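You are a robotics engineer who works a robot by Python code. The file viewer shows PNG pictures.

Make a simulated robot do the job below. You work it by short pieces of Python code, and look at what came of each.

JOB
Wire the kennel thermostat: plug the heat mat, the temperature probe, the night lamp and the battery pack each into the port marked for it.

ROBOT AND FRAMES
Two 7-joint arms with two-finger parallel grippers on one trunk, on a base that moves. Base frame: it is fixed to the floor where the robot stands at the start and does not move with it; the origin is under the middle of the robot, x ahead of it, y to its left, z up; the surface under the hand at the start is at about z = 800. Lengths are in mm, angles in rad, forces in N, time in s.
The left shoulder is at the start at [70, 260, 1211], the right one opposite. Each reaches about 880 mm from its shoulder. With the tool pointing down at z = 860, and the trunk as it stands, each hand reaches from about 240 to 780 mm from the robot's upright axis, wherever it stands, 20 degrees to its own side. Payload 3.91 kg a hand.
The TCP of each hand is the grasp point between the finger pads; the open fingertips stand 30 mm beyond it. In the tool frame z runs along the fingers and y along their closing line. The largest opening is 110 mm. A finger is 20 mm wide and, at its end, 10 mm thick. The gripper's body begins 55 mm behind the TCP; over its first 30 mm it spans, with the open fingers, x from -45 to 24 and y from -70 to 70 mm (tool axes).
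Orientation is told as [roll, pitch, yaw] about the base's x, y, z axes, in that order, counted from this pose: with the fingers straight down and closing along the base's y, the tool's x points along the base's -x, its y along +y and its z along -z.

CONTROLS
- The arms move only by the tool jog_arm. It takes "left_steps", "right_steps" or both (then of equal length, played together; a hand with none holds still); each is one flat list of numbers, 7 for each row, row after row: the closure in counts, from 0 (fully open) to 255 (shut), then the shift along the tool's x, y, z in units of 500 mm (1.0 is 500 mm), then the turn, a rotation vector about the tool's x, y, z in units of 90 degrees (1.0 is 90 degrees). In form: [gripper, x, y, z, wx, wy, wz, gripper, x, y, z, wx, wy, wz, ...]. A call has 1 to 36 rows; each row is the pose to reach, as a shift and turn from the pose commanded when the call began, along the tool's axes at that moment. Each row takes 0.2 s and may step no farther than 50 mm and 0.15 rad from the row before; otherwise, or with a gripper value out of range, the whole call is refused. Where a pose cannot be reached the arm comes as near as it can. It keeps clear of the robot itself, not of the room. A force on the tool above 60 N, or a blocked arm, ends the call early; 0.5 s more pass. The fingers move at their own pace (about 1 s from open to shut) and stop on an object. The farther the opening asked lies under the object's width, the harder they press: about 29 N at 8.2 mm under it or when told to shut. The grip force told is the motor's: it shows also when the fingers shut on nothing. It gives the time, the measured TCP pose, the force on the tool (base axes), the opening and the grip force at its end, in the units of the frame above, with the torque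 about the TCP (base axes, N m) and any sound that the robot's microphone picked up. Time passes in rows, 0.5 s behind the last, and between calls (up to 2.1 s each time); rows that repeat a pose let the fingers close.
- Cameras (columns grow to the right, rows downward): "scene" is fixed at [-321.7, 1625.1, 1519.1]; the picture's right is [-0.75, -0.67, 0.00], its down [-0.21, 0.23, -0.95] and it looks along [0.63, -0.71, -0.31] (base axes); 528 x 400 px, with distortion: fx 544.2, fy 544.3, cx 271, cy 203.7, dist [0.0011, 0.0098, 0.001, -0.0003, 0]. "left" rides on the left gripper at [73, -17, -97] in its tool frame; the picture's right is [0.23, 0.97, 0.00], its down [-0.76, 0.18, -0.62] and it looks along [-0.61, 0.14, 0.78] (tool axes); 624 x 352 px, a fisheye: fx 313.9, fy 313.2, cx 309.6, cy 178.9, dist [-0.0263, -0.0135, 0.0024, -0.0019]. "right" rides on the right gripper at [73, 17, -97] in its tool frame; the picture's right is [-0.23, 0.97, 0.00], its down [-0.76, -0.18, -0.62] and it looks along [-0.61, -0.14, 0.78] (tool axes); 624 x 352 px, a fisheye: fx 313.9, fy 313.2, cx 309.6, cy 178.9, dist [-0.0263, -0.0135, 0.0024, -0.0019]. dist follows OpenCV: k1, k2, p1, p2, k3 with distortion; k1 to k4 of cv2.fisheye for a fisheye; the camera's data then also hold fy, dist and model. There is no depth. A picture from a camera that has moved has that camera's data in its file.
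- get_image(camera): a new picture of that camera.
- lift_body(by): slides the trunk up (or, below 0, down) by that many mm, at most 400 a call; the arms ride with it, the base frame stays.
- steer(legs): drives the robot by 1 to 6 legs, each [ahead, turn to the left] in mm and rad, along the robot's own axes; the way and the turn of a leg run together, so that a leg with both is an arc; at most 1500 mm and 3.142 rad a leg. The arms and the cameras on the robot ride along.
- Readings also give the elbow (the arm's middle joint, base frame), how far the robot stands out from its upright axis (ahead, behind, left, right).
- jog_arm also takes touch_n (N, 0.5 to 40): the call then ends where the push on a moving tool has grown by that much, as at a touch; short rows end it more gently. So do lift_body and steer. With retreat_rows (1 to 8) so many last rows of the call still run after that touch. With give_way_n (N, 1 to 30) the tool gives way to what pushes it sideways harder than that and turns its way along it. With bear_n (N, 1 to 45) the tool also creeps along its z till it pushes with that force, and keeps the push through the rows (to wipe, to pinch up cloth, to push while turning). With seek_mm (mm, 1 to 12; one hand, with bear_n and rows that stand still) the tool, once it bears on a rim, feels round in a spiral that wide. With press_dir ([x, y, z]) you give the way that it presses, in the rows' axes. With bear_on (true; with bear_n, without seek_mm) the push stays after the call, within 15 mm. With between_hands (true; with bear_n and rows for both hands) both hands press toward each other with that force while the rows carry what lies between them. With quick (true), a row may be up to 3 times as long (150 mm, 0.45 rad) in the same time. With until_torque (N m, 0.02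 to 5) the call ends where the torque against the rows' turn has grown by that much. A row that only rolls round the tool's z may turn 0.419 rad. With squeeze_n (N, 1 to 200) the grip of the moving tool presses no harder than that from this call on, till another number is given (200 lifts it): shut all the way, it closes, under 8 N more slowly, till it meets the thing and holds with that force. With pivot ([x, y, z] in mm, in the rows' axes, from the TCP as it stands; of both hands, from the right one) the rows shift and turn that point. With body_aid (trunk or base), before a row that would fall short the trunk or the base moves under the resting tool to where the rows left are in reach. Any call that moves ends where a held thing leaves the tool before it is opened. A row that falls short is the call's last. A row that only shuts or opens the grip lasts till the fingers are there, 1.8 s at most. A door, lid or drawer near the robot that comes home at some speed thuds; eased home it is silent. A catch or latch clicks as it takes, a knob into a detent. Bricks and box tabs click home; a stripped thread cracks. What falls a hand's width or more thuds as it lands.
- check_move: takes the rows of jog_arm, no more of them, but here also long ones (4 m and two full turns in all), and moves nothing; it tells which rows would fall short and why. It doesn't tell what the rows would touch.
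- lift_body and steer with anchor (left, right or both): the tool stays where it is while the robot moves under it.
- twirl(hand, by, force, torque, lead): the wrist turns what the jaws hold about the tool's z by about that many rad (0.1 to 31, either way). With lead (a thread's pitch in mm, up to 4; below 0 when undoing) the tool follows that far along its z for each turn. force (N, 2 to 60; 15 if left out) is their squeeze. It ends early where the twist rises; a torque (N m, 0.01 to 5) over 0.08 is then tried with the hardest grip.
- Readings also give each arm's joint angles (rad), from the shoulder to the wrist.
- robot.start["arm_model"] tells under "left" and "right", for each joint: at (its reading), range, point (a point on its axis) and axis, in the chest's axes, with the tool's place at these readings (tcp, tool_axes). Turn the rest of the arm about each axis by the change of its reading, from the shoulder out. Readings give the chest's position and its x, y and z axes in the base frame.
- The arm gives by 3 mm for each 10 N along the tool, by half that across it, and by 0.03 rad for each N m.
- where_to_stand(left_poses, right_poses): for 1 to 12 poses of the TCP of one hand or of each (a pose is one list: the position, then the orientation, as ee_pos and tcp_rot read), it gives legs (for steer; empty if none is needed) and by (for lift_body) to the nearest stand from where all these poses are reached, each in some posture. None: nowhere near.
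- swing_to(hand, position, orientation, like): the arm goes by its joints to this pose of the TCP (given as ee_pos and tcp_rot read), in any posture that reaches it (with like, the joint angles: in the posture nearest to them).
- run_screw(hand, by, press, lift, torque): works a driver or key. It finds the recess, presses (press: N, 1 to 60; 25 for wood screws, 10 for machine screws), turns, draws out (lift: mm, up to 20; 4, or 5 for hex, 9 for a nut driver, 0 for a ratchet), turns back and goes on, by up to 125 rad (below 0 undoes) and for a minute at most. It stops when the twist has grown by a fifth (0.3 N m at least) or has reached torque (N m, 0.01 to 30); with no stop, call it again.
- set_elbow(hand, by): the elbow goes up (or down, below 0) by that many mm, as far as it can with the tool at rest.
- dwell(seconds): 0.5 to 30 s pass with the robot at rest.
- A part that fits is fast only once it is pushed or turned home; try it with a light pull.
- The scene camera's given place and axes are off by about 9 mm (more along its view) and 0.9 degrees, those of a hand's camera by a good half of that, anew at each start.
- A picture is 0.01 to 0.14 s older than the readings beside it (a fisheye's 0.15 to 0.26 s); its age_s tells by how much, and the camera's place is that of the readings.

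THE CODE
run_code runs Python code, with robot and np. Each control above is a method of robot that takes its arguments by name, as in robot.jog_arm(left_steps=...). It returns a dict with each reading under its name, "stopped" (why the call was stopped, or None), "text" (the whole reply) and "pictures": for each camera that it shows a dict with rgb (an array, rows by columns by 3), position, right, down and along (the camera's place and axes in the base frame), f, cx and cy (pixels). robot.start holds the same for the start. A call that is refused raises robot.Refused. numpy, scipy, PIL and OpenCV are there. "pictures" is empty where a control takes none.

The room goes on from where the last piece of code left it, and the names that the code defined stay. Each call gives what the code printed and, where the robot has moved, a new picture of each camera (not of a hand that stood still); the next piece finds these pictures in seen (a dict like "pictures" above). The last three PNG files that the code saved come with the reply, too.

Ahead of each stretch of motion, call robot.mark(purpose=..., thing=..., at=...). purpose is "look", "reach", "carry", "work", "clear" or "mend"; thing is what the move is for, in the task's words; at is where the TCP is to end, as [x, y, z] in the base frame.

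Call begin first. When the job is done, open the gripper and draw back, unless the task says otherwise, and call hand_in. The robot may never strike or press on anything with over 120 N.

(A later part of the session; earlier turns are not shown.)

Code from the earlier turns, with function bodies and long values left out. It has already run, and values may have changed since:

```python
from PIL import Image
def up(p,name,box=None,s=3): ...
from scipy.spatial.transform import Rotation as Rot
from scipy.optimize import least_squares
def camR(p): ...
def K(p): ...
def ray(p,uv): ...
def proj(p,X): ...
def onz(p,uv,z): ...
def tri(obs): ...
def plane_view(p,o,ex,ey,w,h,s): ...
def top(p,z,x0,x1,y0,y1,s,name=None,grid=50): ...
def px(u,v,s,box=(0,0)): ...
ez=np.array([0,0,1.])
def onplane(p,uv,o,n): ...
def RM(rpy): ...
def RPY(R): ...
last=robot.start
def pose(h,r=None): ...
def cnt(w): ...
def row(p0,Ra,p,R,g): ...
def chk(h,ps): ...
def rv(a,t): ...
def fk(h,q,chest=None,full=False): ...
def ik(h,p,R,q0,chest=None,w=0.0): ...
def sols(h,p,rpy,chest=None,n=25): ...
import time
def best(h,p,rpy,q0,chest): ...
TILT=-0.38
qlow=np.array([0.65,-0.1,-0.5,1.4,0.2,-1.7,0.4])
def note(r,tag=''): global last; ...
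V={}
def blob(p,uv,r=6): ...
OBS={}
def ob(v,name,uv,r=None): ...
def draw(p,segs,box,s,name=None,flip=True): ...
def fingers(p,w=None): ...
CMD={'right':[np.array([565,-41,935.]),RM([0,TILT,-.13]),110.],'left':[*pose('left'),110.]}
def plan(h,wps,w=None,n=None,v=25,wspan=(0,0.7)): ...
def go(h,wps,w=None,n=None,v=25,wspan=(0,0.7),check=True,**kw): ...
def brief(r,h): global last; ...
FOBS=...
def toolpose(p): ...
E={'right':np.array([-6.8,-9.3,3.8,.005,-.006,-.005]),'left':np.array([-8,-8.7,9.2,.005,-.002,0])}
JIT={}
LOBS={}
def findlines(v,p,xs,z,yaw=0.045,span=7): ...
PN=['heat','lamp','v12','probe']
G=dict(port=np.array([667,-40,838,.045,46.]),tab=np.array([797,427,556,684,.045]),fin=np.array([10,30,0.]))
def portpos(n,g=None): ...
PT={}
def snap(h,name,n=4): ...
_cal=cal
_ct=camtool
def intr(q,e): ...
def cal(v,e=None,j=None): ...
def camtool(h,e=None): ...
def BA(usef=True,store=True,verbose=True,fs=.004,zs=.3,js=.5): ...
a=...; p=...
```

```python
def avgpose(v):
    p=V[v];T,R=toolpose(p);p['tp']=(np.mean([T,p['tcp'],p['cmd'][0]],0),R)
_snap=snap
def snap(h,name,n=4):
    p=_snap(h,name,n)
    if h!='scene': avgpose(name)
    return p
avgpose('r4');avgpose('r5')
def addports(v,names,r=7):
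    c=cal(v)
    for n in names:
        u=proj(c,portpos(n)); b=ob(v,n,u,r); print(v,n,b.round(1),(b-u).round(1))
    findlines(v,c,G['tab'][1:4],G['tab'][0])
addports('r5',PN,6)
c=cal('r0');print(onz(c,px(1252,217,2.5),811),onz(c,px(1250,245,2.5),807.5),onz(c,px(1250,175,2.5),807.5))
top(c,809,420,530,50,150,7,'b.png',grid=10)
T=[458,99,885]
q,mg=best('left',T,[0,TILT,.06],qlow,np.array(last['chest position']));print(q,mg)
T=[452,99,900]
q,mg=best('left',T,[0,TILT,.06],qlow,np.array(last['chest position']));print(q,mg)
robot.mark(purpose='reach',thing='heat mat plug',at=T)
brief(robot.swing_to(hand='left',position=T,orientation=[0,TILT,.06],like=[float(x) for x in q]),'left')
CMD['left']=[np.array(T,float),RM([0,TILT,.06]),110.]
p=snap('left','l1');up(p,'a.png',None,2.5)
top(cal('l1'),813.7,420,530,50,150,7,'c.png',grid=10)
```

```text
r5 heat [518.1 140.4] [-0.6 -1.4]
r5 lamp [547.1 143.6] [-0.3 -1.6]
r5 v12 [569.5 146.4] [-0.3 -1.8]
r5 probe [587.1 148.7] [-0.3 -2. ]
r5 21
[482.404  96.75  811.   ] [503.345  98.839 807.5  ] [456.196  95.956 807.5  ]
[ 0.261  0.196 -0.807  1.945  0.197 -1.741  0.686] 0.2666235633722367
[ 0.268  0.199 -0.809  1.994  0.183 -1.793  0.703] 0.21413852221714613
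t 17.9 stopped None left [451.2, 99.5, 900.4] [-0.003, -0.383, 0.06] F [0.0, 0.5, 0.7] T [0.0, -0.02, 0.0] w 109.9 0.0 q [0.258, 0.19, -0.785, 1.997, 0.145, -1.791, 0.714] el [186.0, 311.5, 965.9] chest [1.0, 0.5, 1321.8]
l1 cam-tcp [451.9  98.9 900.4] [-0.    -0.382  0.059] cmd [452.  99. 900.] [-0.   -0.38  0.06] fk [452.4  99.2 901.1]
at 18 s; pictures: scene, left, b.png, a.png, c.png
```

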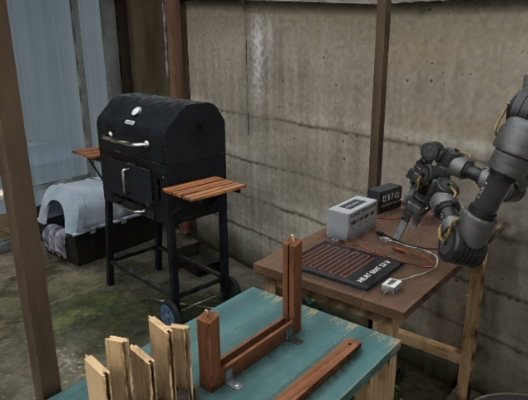

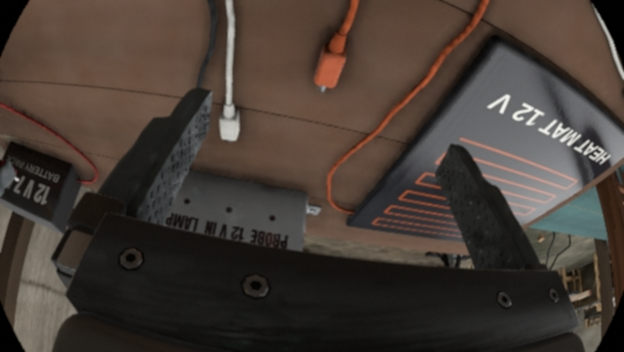

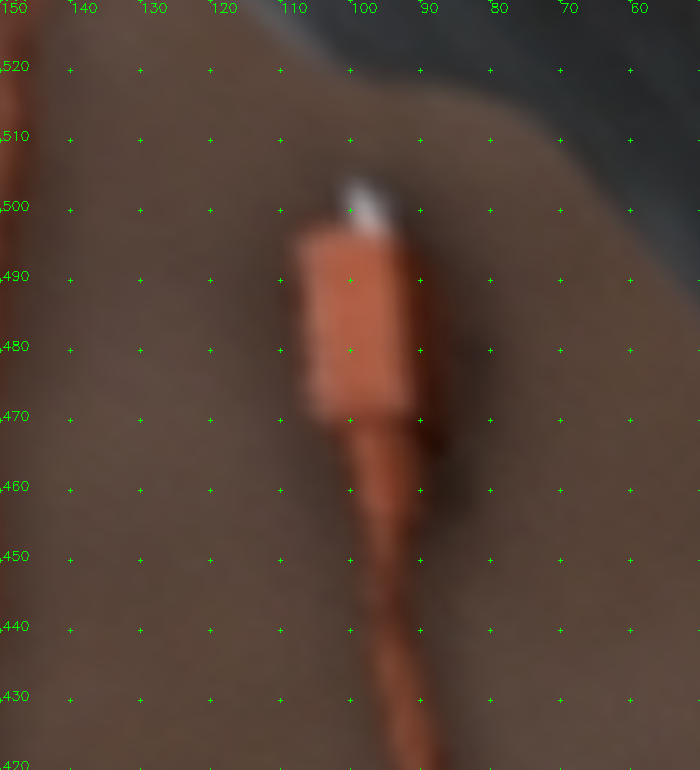

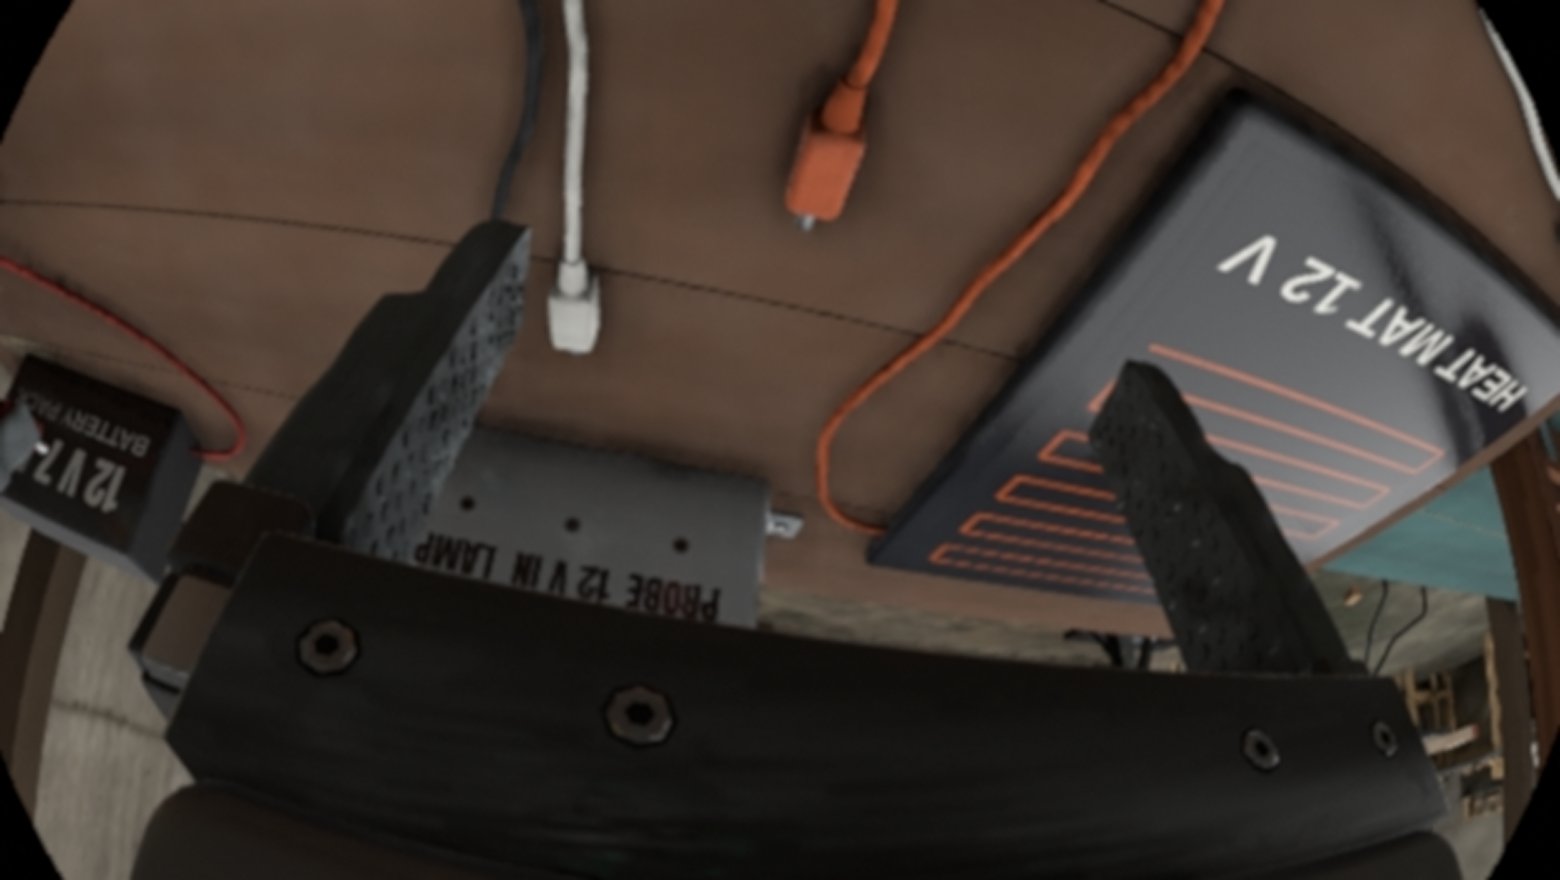

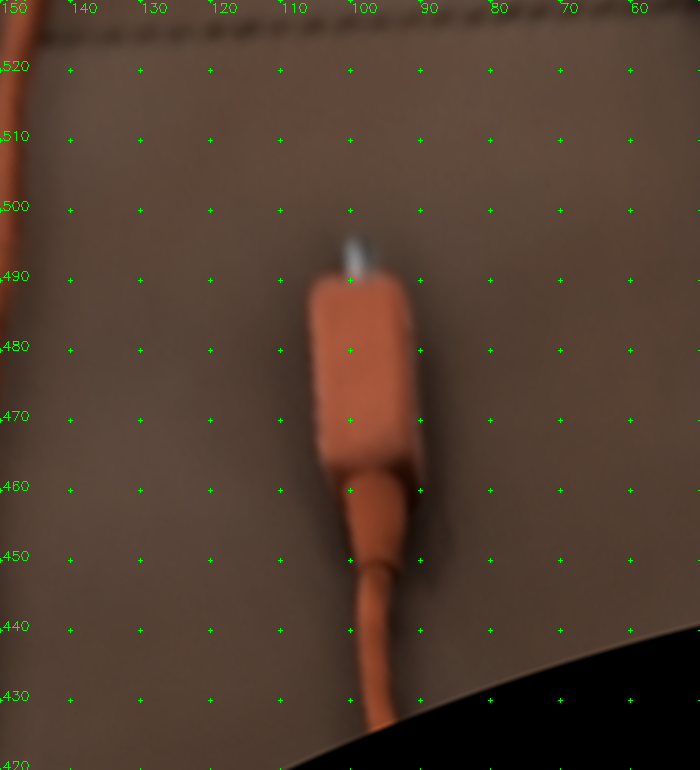

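```python
addports('l1',['lamp','v12','probe'],7)
ob('l1','or_tip',px(806,228,2.5));ob('r0','or_tip',px(1250,245,2.5))
t0=time.time();BA(js=.8);print(time.time()-t0)
a=top(cal('l1'),813.2,440,510,70,130,10,grid=10);b=top(cal('r0'),813.2,440,510,70,130,10,grid=10)
Image.fromarray(np.hstack([a,b])).save('a.png')
```

```text
l1 lamp [186.5 201. ] [ 2.2 -2.4]
l1 v12 [228.5 209.5] [ 2.5 -2.3]
l1 probe [271.8 217.7] [ 2.6 -2.1]
l1 31
l0 {'heat': [0.1, 0.0], 'lamp': [0.1, 0.0], 'v12': [0.0, -0.0], 'red_tip': [-0.1, -0.4], 'blk_tip': [-0.3, 0.3], 'wh_tip': [0.1, -0.1]} [-0.35  0.75 -0.29] [ 1.1  0.5 -0.4]
   lines rms px 0.07 0.01
l1 {'lamp': [0.0, -0.0], 'v12': [-0.1, 0.0], 'probe': [-0.0, -0.0], 'or_tip': [-0.1, -0.2]} [ 1.91 -1.42  1.47] [-1.2 -0.9 -0.2]
   lines rms px 0.08 -0.02
r0 {'heat': [-0.0, -0.0], 'lamp': [-0.0, -0.1], 'v12': [-0.0, -0.1], 'red_tip': [-0.7, -0.5], 'blk_tip': [-0.0, -0.4], 'or_tip': [0.4, 0.4]} [-0.18 -0.17 -0.36] [-1.4  0.7  1.8]
   lines rms px 0.09 -0.01
r1 {'heat': [-0.0, -0.1], 'lamp': [-0.1, -0.0], 'probe': [0.1, 0.1], 'red_rl': [0.2, -0.3], 'red_rr': [-0.1, -0.2], 'red_fl': [0.8, 0.1], 'red_fr': [0.1, -0.1], 'red_tip': [-0.3, 0.3], 'red_boot': [0.3, -0.1], 'blk_tip': [-0.4, 1.0]} [-0.63  0.57 -0.46] [ 0.7  0.2 -0.4]
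   lines rms px 0.05 0.0
r2 {'heat': [0.1, -0.0], 'lamp': [-0.1, 0.2], 'v12': [0.1, -0.1], 'probe': [0.0, -0.1], 'red_rl': [-0.2, 0.3], 'red_rr': [-0.4, 0.4], 'red_fl': [0.1, -0.3], 'red_fr': [-0.6, 0.2], 'red_tip': [0.5, 0.4], 'red_boot': [0.3, -0.0], 'blk_tip': [0.2, -0.3], 'wh_tip': [0.0, -0.3]} [-0.63 -0.42  3.3 ] [-1.1 -0.6  0.9]
   lines rms px 0.07 -0.01
r3 {'v12': [-0.1, 0.0], 'probe': [0.0, -0.0], 'red_rl': [0.1, -0.1], 'red_rr': [0.3, -0.2], 'red_fl': [-0.5, 0.2], 'red_fr': [0.4, -0.1], 'red_tip': [0.1, -0.2], 'red_boot': [-0.4, 0.1], 'blk_tip': [0.2, -0.2], 'wh_tip': [-0.1, 0.3]} [ 0.64  0.24 -0.04] [-0.2  0.   0.6]
   lines rms px 0.03 -0.03
r5 {'heat': [0.1, 0.1], 'lamp': [-0.0, 0.0], 'v12': [-0.1, 0.0], 'probe': [-0.0, 0.2]} [-0.14  0.19  0.14] [ 3.9  0.5 -3.1]
   lines rms px 0.68 -0.07
right fingers [[-0.0, -0.1], [0.3, -0.0], [-0.1, -0.1], [-0.3, 0.0], [0.4, 0.7], [-0.4, -0.0], [0.1, -0.4]]
left fingers [[0.0, 0.1], [0.5, -0.1], [-0.3, -0.1]]
cost 54.69364885803043 
E {'right': array([-5.331, -8.392,  1.567,  0.01 , -0.008, -0.003,  0.   , -0.042, -0.377]), 'left': array([-6.578, -8.76 ,  7.07 ,  0.007, -0.006, -0.002,  0.   ,  0.179,  0.017])} 
 sd [0.436 0.317 0.693 0.003 0.003 0.003 0.002 1.01  0.767 0.579 0.562 0.793 0.004 0.004 0.003 0.003 1.09  0.885] 
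port [670.622 -41.049 840.002   0.059  46.072] [0.648 0.443 0.44  0.003 0.135] 
tab [799.568 423.064 553.561 684.197   0.059] [0.312 0.632 0.587 0.786 0.002] fin [ 9.729 29.804  1.002]
{'blk_tip': [631.8, -2.5, 807.6], 'or_tip': [503.8, 99.5, 808.2], 'red_boot': [595.0, -54.8, 810.2], 'red_fl': [635.5, -66.8, 812.4], 'red_fr': [636.4, -52.9, 812.3], 'red_rl': [607.7, -62.8, 813.1], 'red_rr': [609.8, -49.0, 812.3], 'red_tip': [645.0, -60.8, 808.2], 'wh_tip': [588.2, 42.1, 807.5]}
1.003014087677002
at 18 s; pictures: a.png
```

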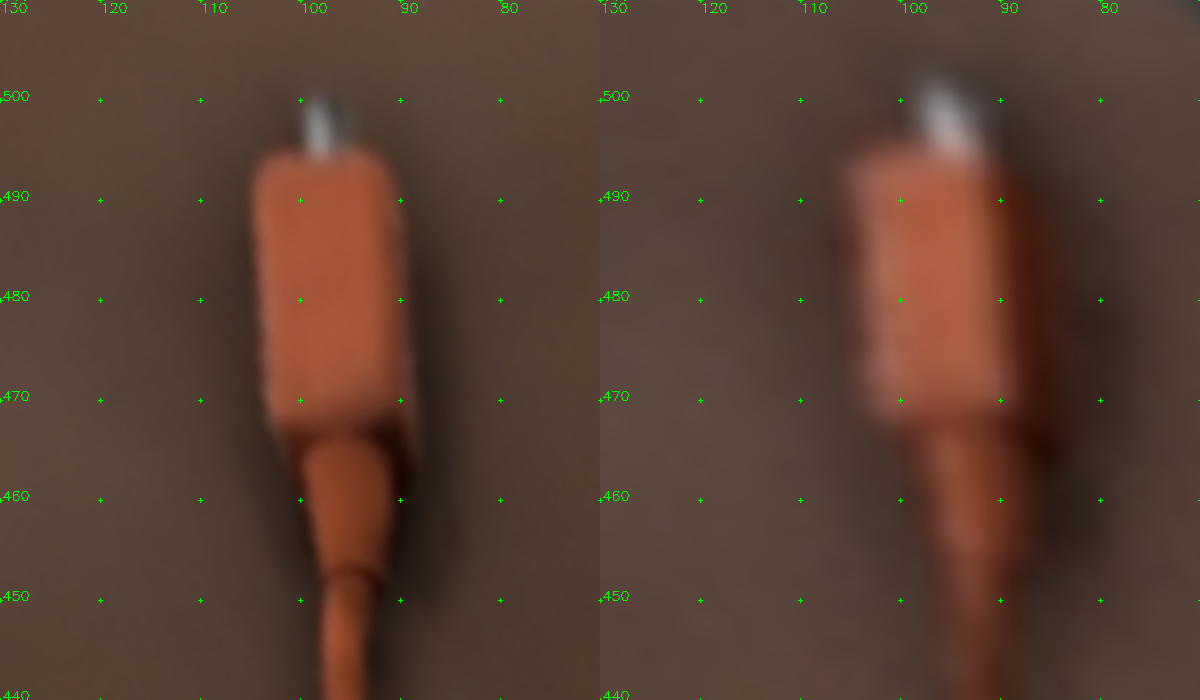

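```python
robot.mark(purpose='reach',thing='heat mat plug',at=[469.4,97.9,831])
go('left',[([466.5,98,846],[0,TILT,.065])],w=30,n=5)
p=snap('left','l2')
go('left',[([469.4,97.9,831],None)],n=3,touch_n=2.5)
p=snap('left','l3');up(p,'a.png',None,2.5)
c=cal('l3');draw(c,fingers(c),(270,70,400,180),10,'b.png')
up(V['l2'],'c.png',None,2.5)
```

```text
t 19.3 stopped None left [466.9, 97.3, 845.8] [0.001, -0.381, 0.068] F [0.1, 0.4, -0.6] T [0.01, -0.04, 0.0] w 30.4 0.0 q [0.237, 0.18, -0.784, 1.826, 0.148, -1.616, 0.714] el [181.3, 304.2, 960.4] chest [1.3, 0.3, 1321.8]
   >> left joints allow a turn about the tool's z of: [4.712, -3.142]
l2 cam-tcp [466.6  98.9 845.5] [ 0.001 -0.378  0.069] cmd [466.5  98.  846. ] [ 0.    -0.38   0.065] fk [468.1  97.9 847.6]
t 20.3 stopped None left [469.5, 97.0, 832.4] [-0.001, -0.381, 0.068] F [0.1, 0.4, -0.2] T [0.0, -0.02, 0.03] w 30.4 0.1 q [0.23, 0.176, -0.784, 1.782, 0.148, -1.571, 0.714] el [177.8, 305.6, 960.0] chest [1.2, 0.4, 1321.8]
   >> left joints allow a turn about the tool's z of: [4.887, -3.316]
l3 cam-tcp [469.3  97.6 831.5] [ 0.    -0.378  0.068] cmd [469.4  97.9 831. ] [ 0.    -0.38   0.065] fk [469.8  97.7 832.9]
at 20 s; pictures: scene, left, a.png, b.png, c.png
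```

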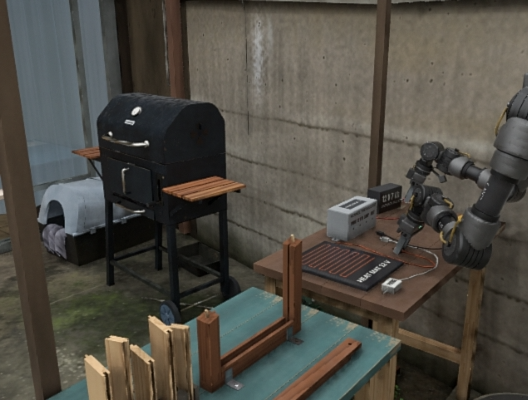

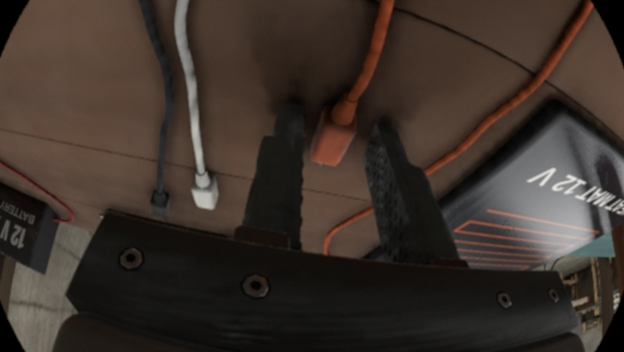

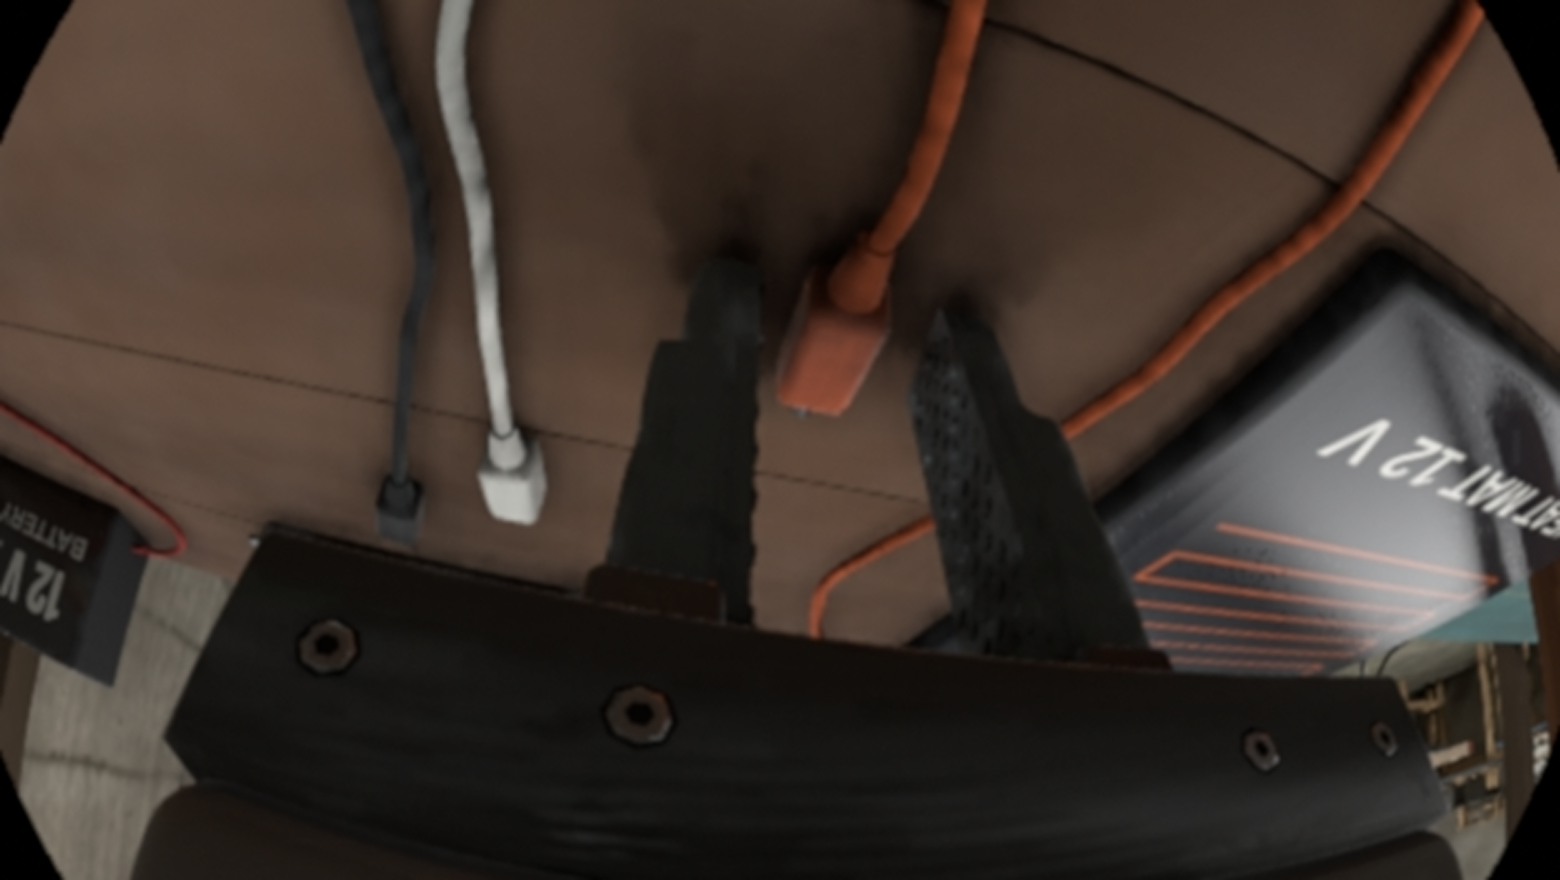

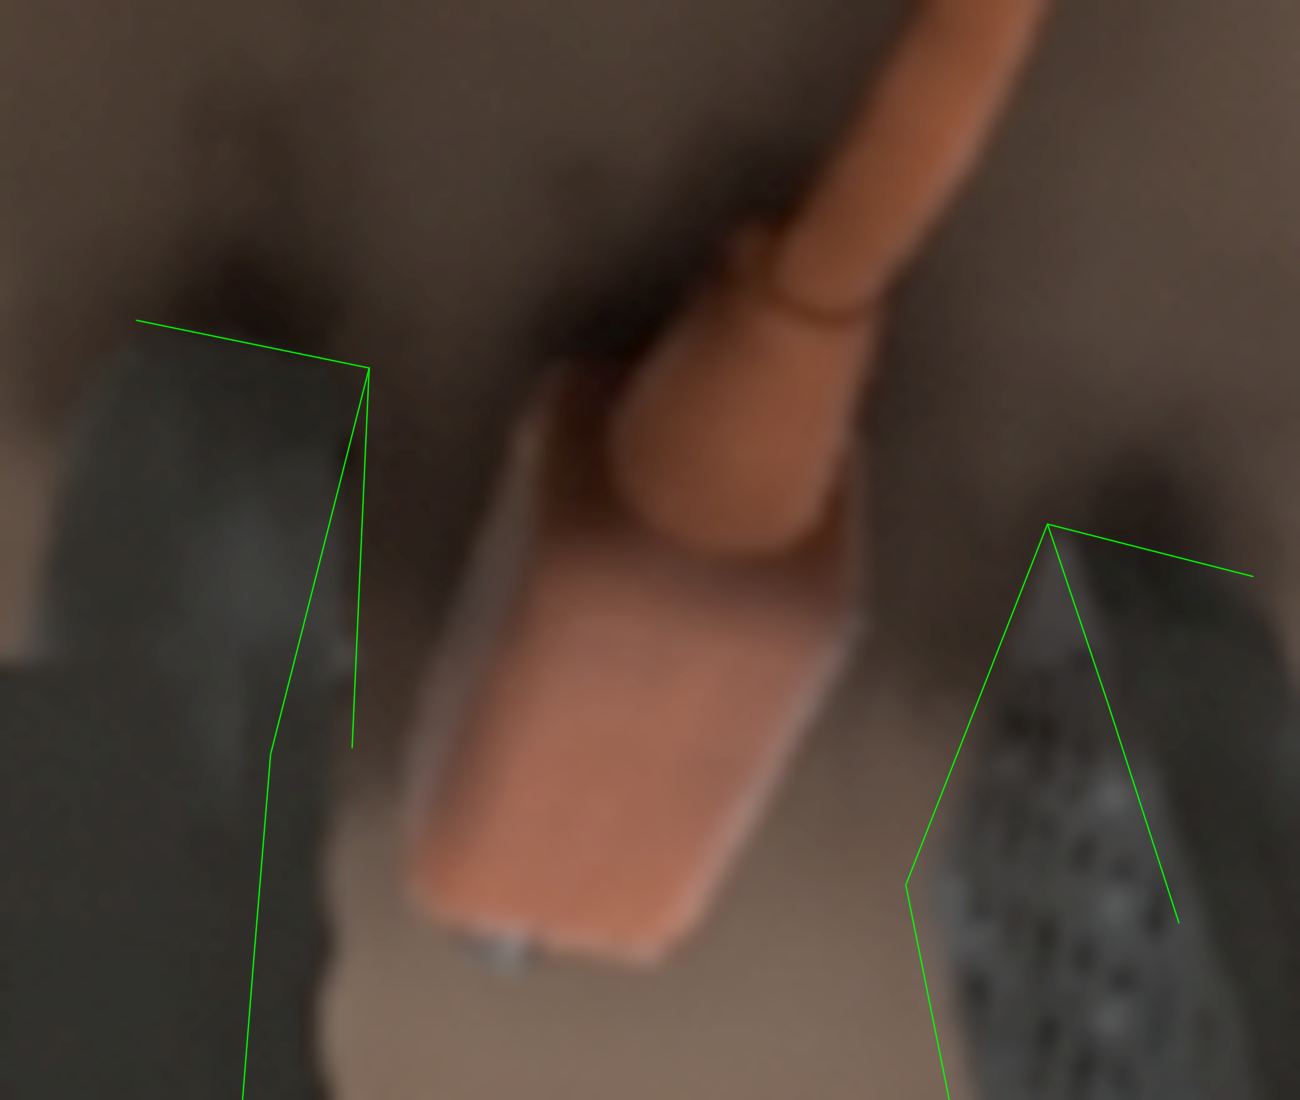

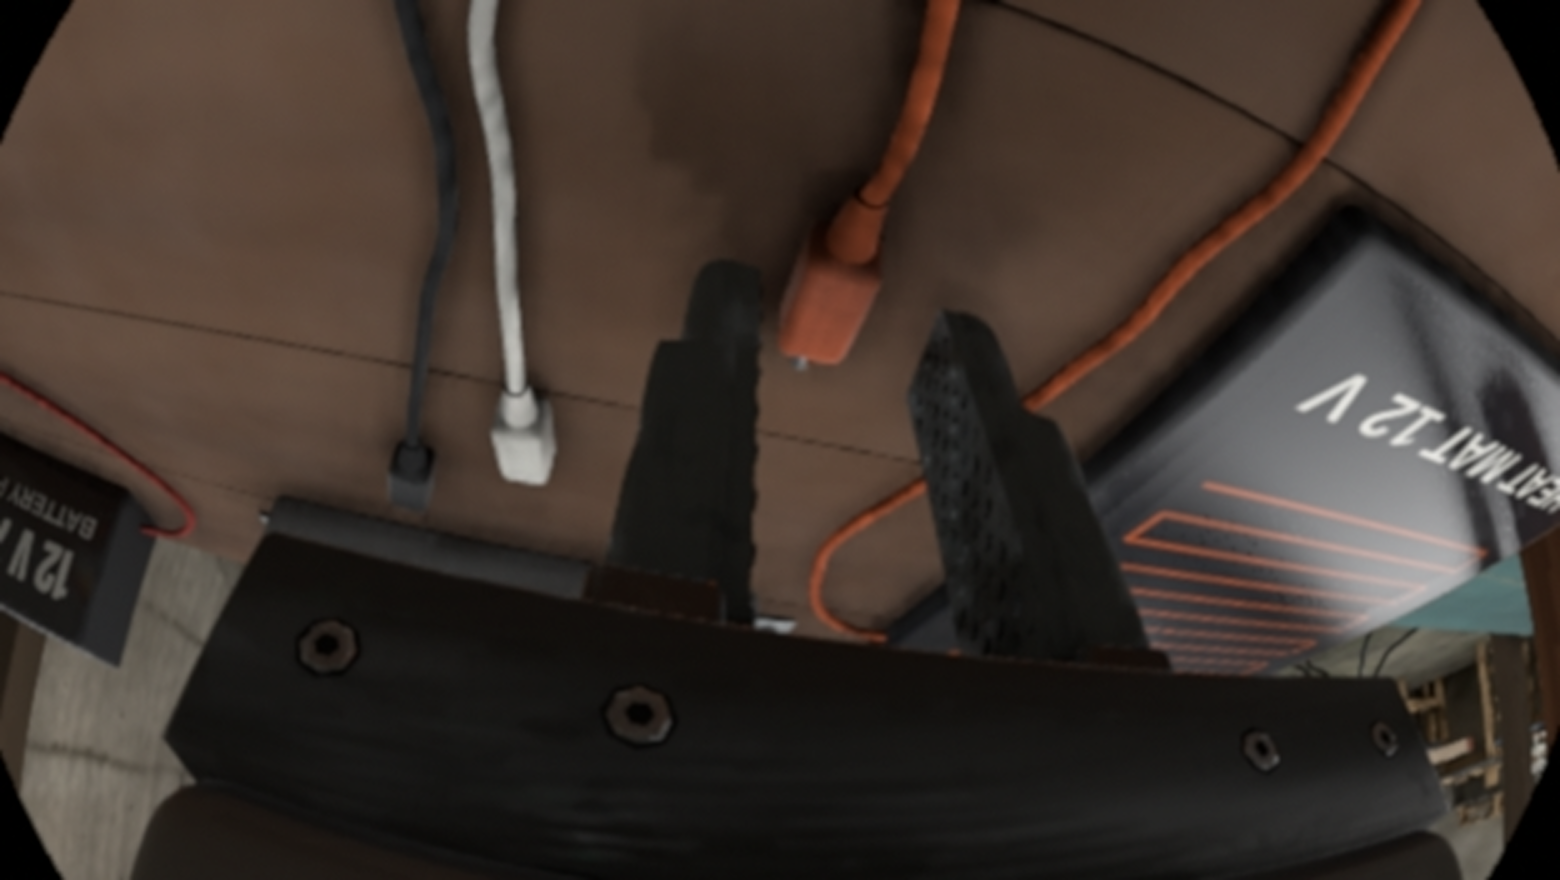

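```python
def plugm(c,R,Lb=28,W=14,H=13.5,pin=9.5,rp=2.6):
    c=np.array(c,float);f=lambda a:[c+R@np.array(x,float) for x in a]
    l,w,h=Lb/2,W/2,H/2; th=np.linspace(0,2*np.pi,25)
    return [f([(-l,-w,h),(l,-w,h),(l,w,h),(-l,w,h),(-l,-w,h),(-l,-w,-h),(-l,w,-h),(-l,w,h)]),f([(l+pin,rp*np.cos(t),rp*np.sin(t)) for t in th]),f([(-l-13,2.8*np.cos(t),2.8*np.sin(t)) for t in th])]
def Rz(a): return Rot.from_euler('z',a).as_matrix()
def around(c,X,segs,hw=40,hh=45,s=6):
    u=np.round(proj(c,X)).astype(int); u=np.clip(u,[hw,hh],[624-hw,352-hh]); return draw(c,segs,(u[0]-hw,u[1]-hh,u[0]+hw,u[1]+hh),s)
for v in('l2','l3'): findlines(v,cal(v),G['tab'][1:4],G['tab'][0],span=9); JIT[v]=JIT['l1'].copy()
co=np.array([481.3,97.2,806.5]);cr=np.array([622.2,-57.9,806.5])
a=np.hstack([around(cal(v),co-[5,0,0],plugm(co,Rz(.065))) for v in('l1','l2','l3')])
b=np.hstack([around(cal(v),cr-[5,0,0],plugm(cr,Rz(-.125))) for v in('r1','r2','r3')])
Image.fromarray(np.vstack([a,b])).save('a.png')
```

```text
l2 23
l3 20
at 20 s; pictures: a.png
```

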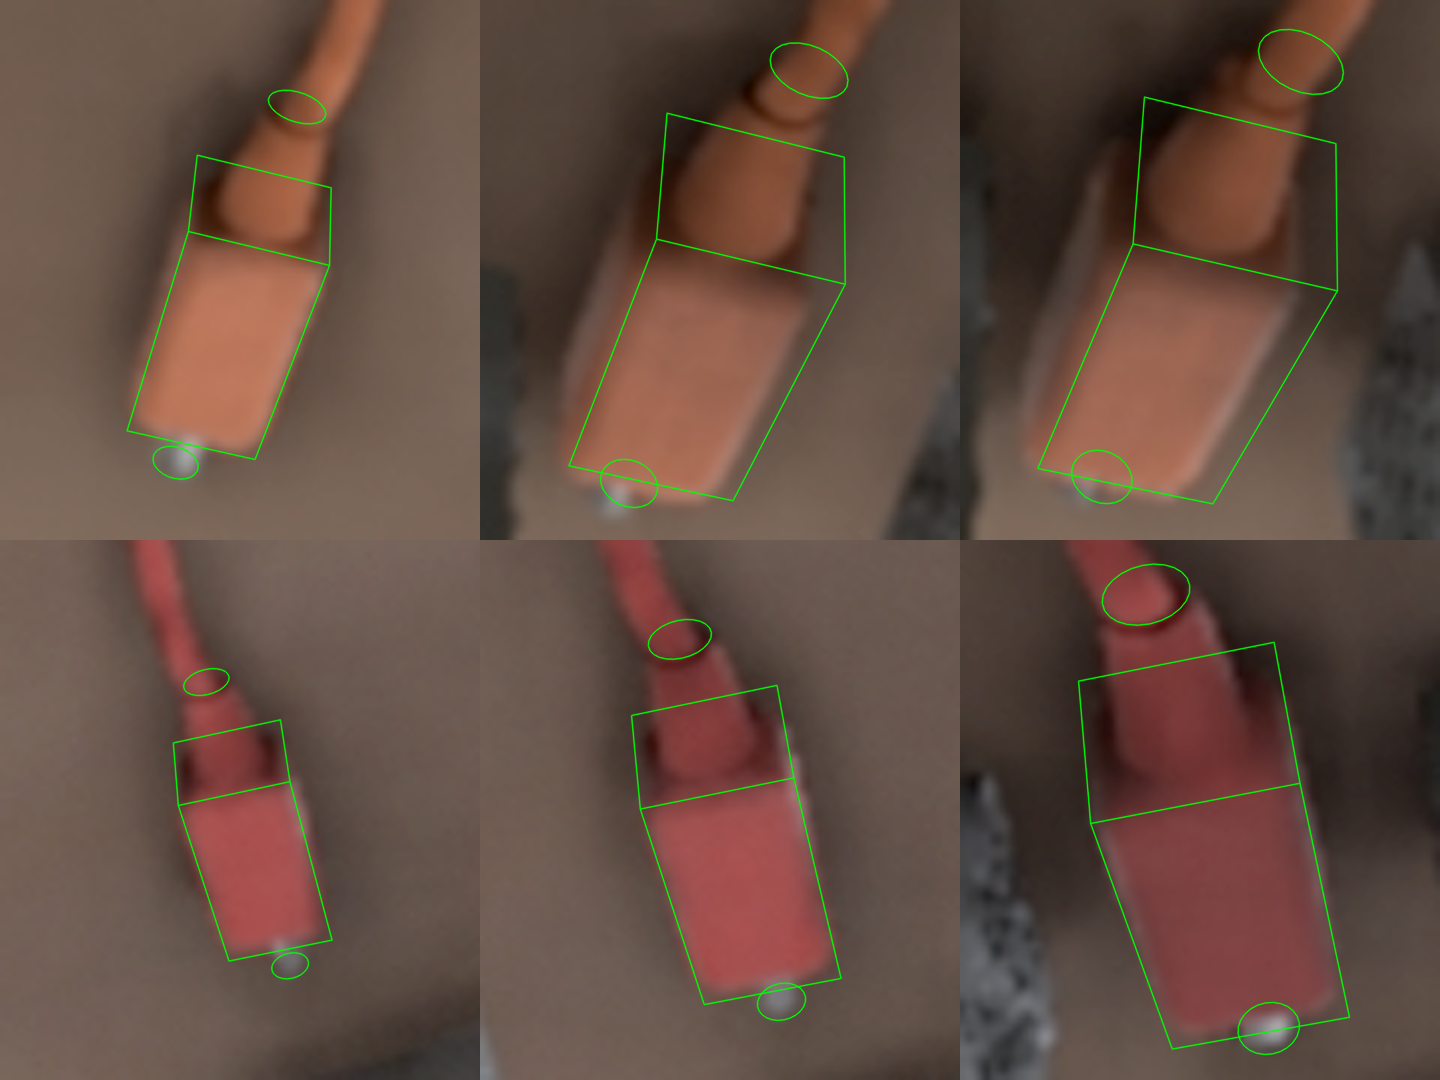

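```python
yawB=float(G['port'][3]);nB=Rz(yawB)[:,0];tB=Rz(yawB)[:,1]
robot.mark(purpose='reach',thing='heat mat plug',at=[469.9,96.5,831])
go('left',[([469.9,96.5,831],None)],w=0,n=3)
p=snap('left','l4');a=draw(p,[],(270,70,400,180),6)
if 9<last['left_grip_width']<17:
    T=portpos('heat')-nB*(33+18)+ez*25.5
    robot.mark(purpose='carry',thing='heat mat plug',at=T.tolist())
    go('left',[([478,85,890],None),([535,-40,905],[0,TILT,yawB]),(T,None)],v=25)
    p=snap('left','l5');up(p,'a.png',None,2.5)
    a=np.hstack([a,draw(p,[],(270,70,400,180),6)])
Image.fromarray(a).save('b.png')
p=snap('right','r6');s=snap('scene','s2')
Image.fromarray(np.vstack([draw(p,[],(384,40,624,200),5),draw(s,[],(270,180,510,300),5)])).save('c.png')
```

```text
t 21.5 stopped None left [469.9, 97.2, 831.5] [0.001, -0.381, 0.068] F [-0.6, 0.1, 0.6] T [0.01, -0.01, -0.01] w 13.0 29.1 q [0.234, 0.175, -0.784, 1.778, 0.148, -1.571, 0.714] el [180.9, 301.4, 960.4] chest [1.1, 0.4, 1321.8]
   >> left joints allow a turn about the tool's z of: [4.887, -3.316]
l4 cam-tcp [469.   97.9 830.9] [ 0.001 -0.378  0.07 ] cmd [469.9  96.5 831. ] [ 0.    -0.38   0.065] fk [471.5  97.8 833.3]
t 25.3 stopped None left [619.6, -44.8, 865.5] [0.004, -0.38, 0.059] F [-0.6, -0.2, 0.0] T [0.0, -0.02, -0.03] w 13.0 28.8 q [0.654, -0.246, -0.717, 0.995, 0.086, -1.379, 0.723] el [310.8, 148.8, 1046.5] chest [1.1, 0.3, 1321.8]
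   >> left joints allow a turn about the tool's z of: [6.109, 0.0]
l5 cam-tcp [620.9 -44.8 865.5] [ 0.005 -0.38   0.059] cmd [619.7 -44.1 865.5] [ 0.    -0.38   0.059] fk [620.5 -43.7 866.4]
r6 cam-tcp [ 624.1 -230.1  899.9] [-0.002 -0.385  0.401] cmd [ 625. -230.  900.] [ 0.   -0.38  0.4 ] fk [ 624.8 -228.7  901.7]
at 25 s; pictures: scene, left, a.png, b.png, c.png
```

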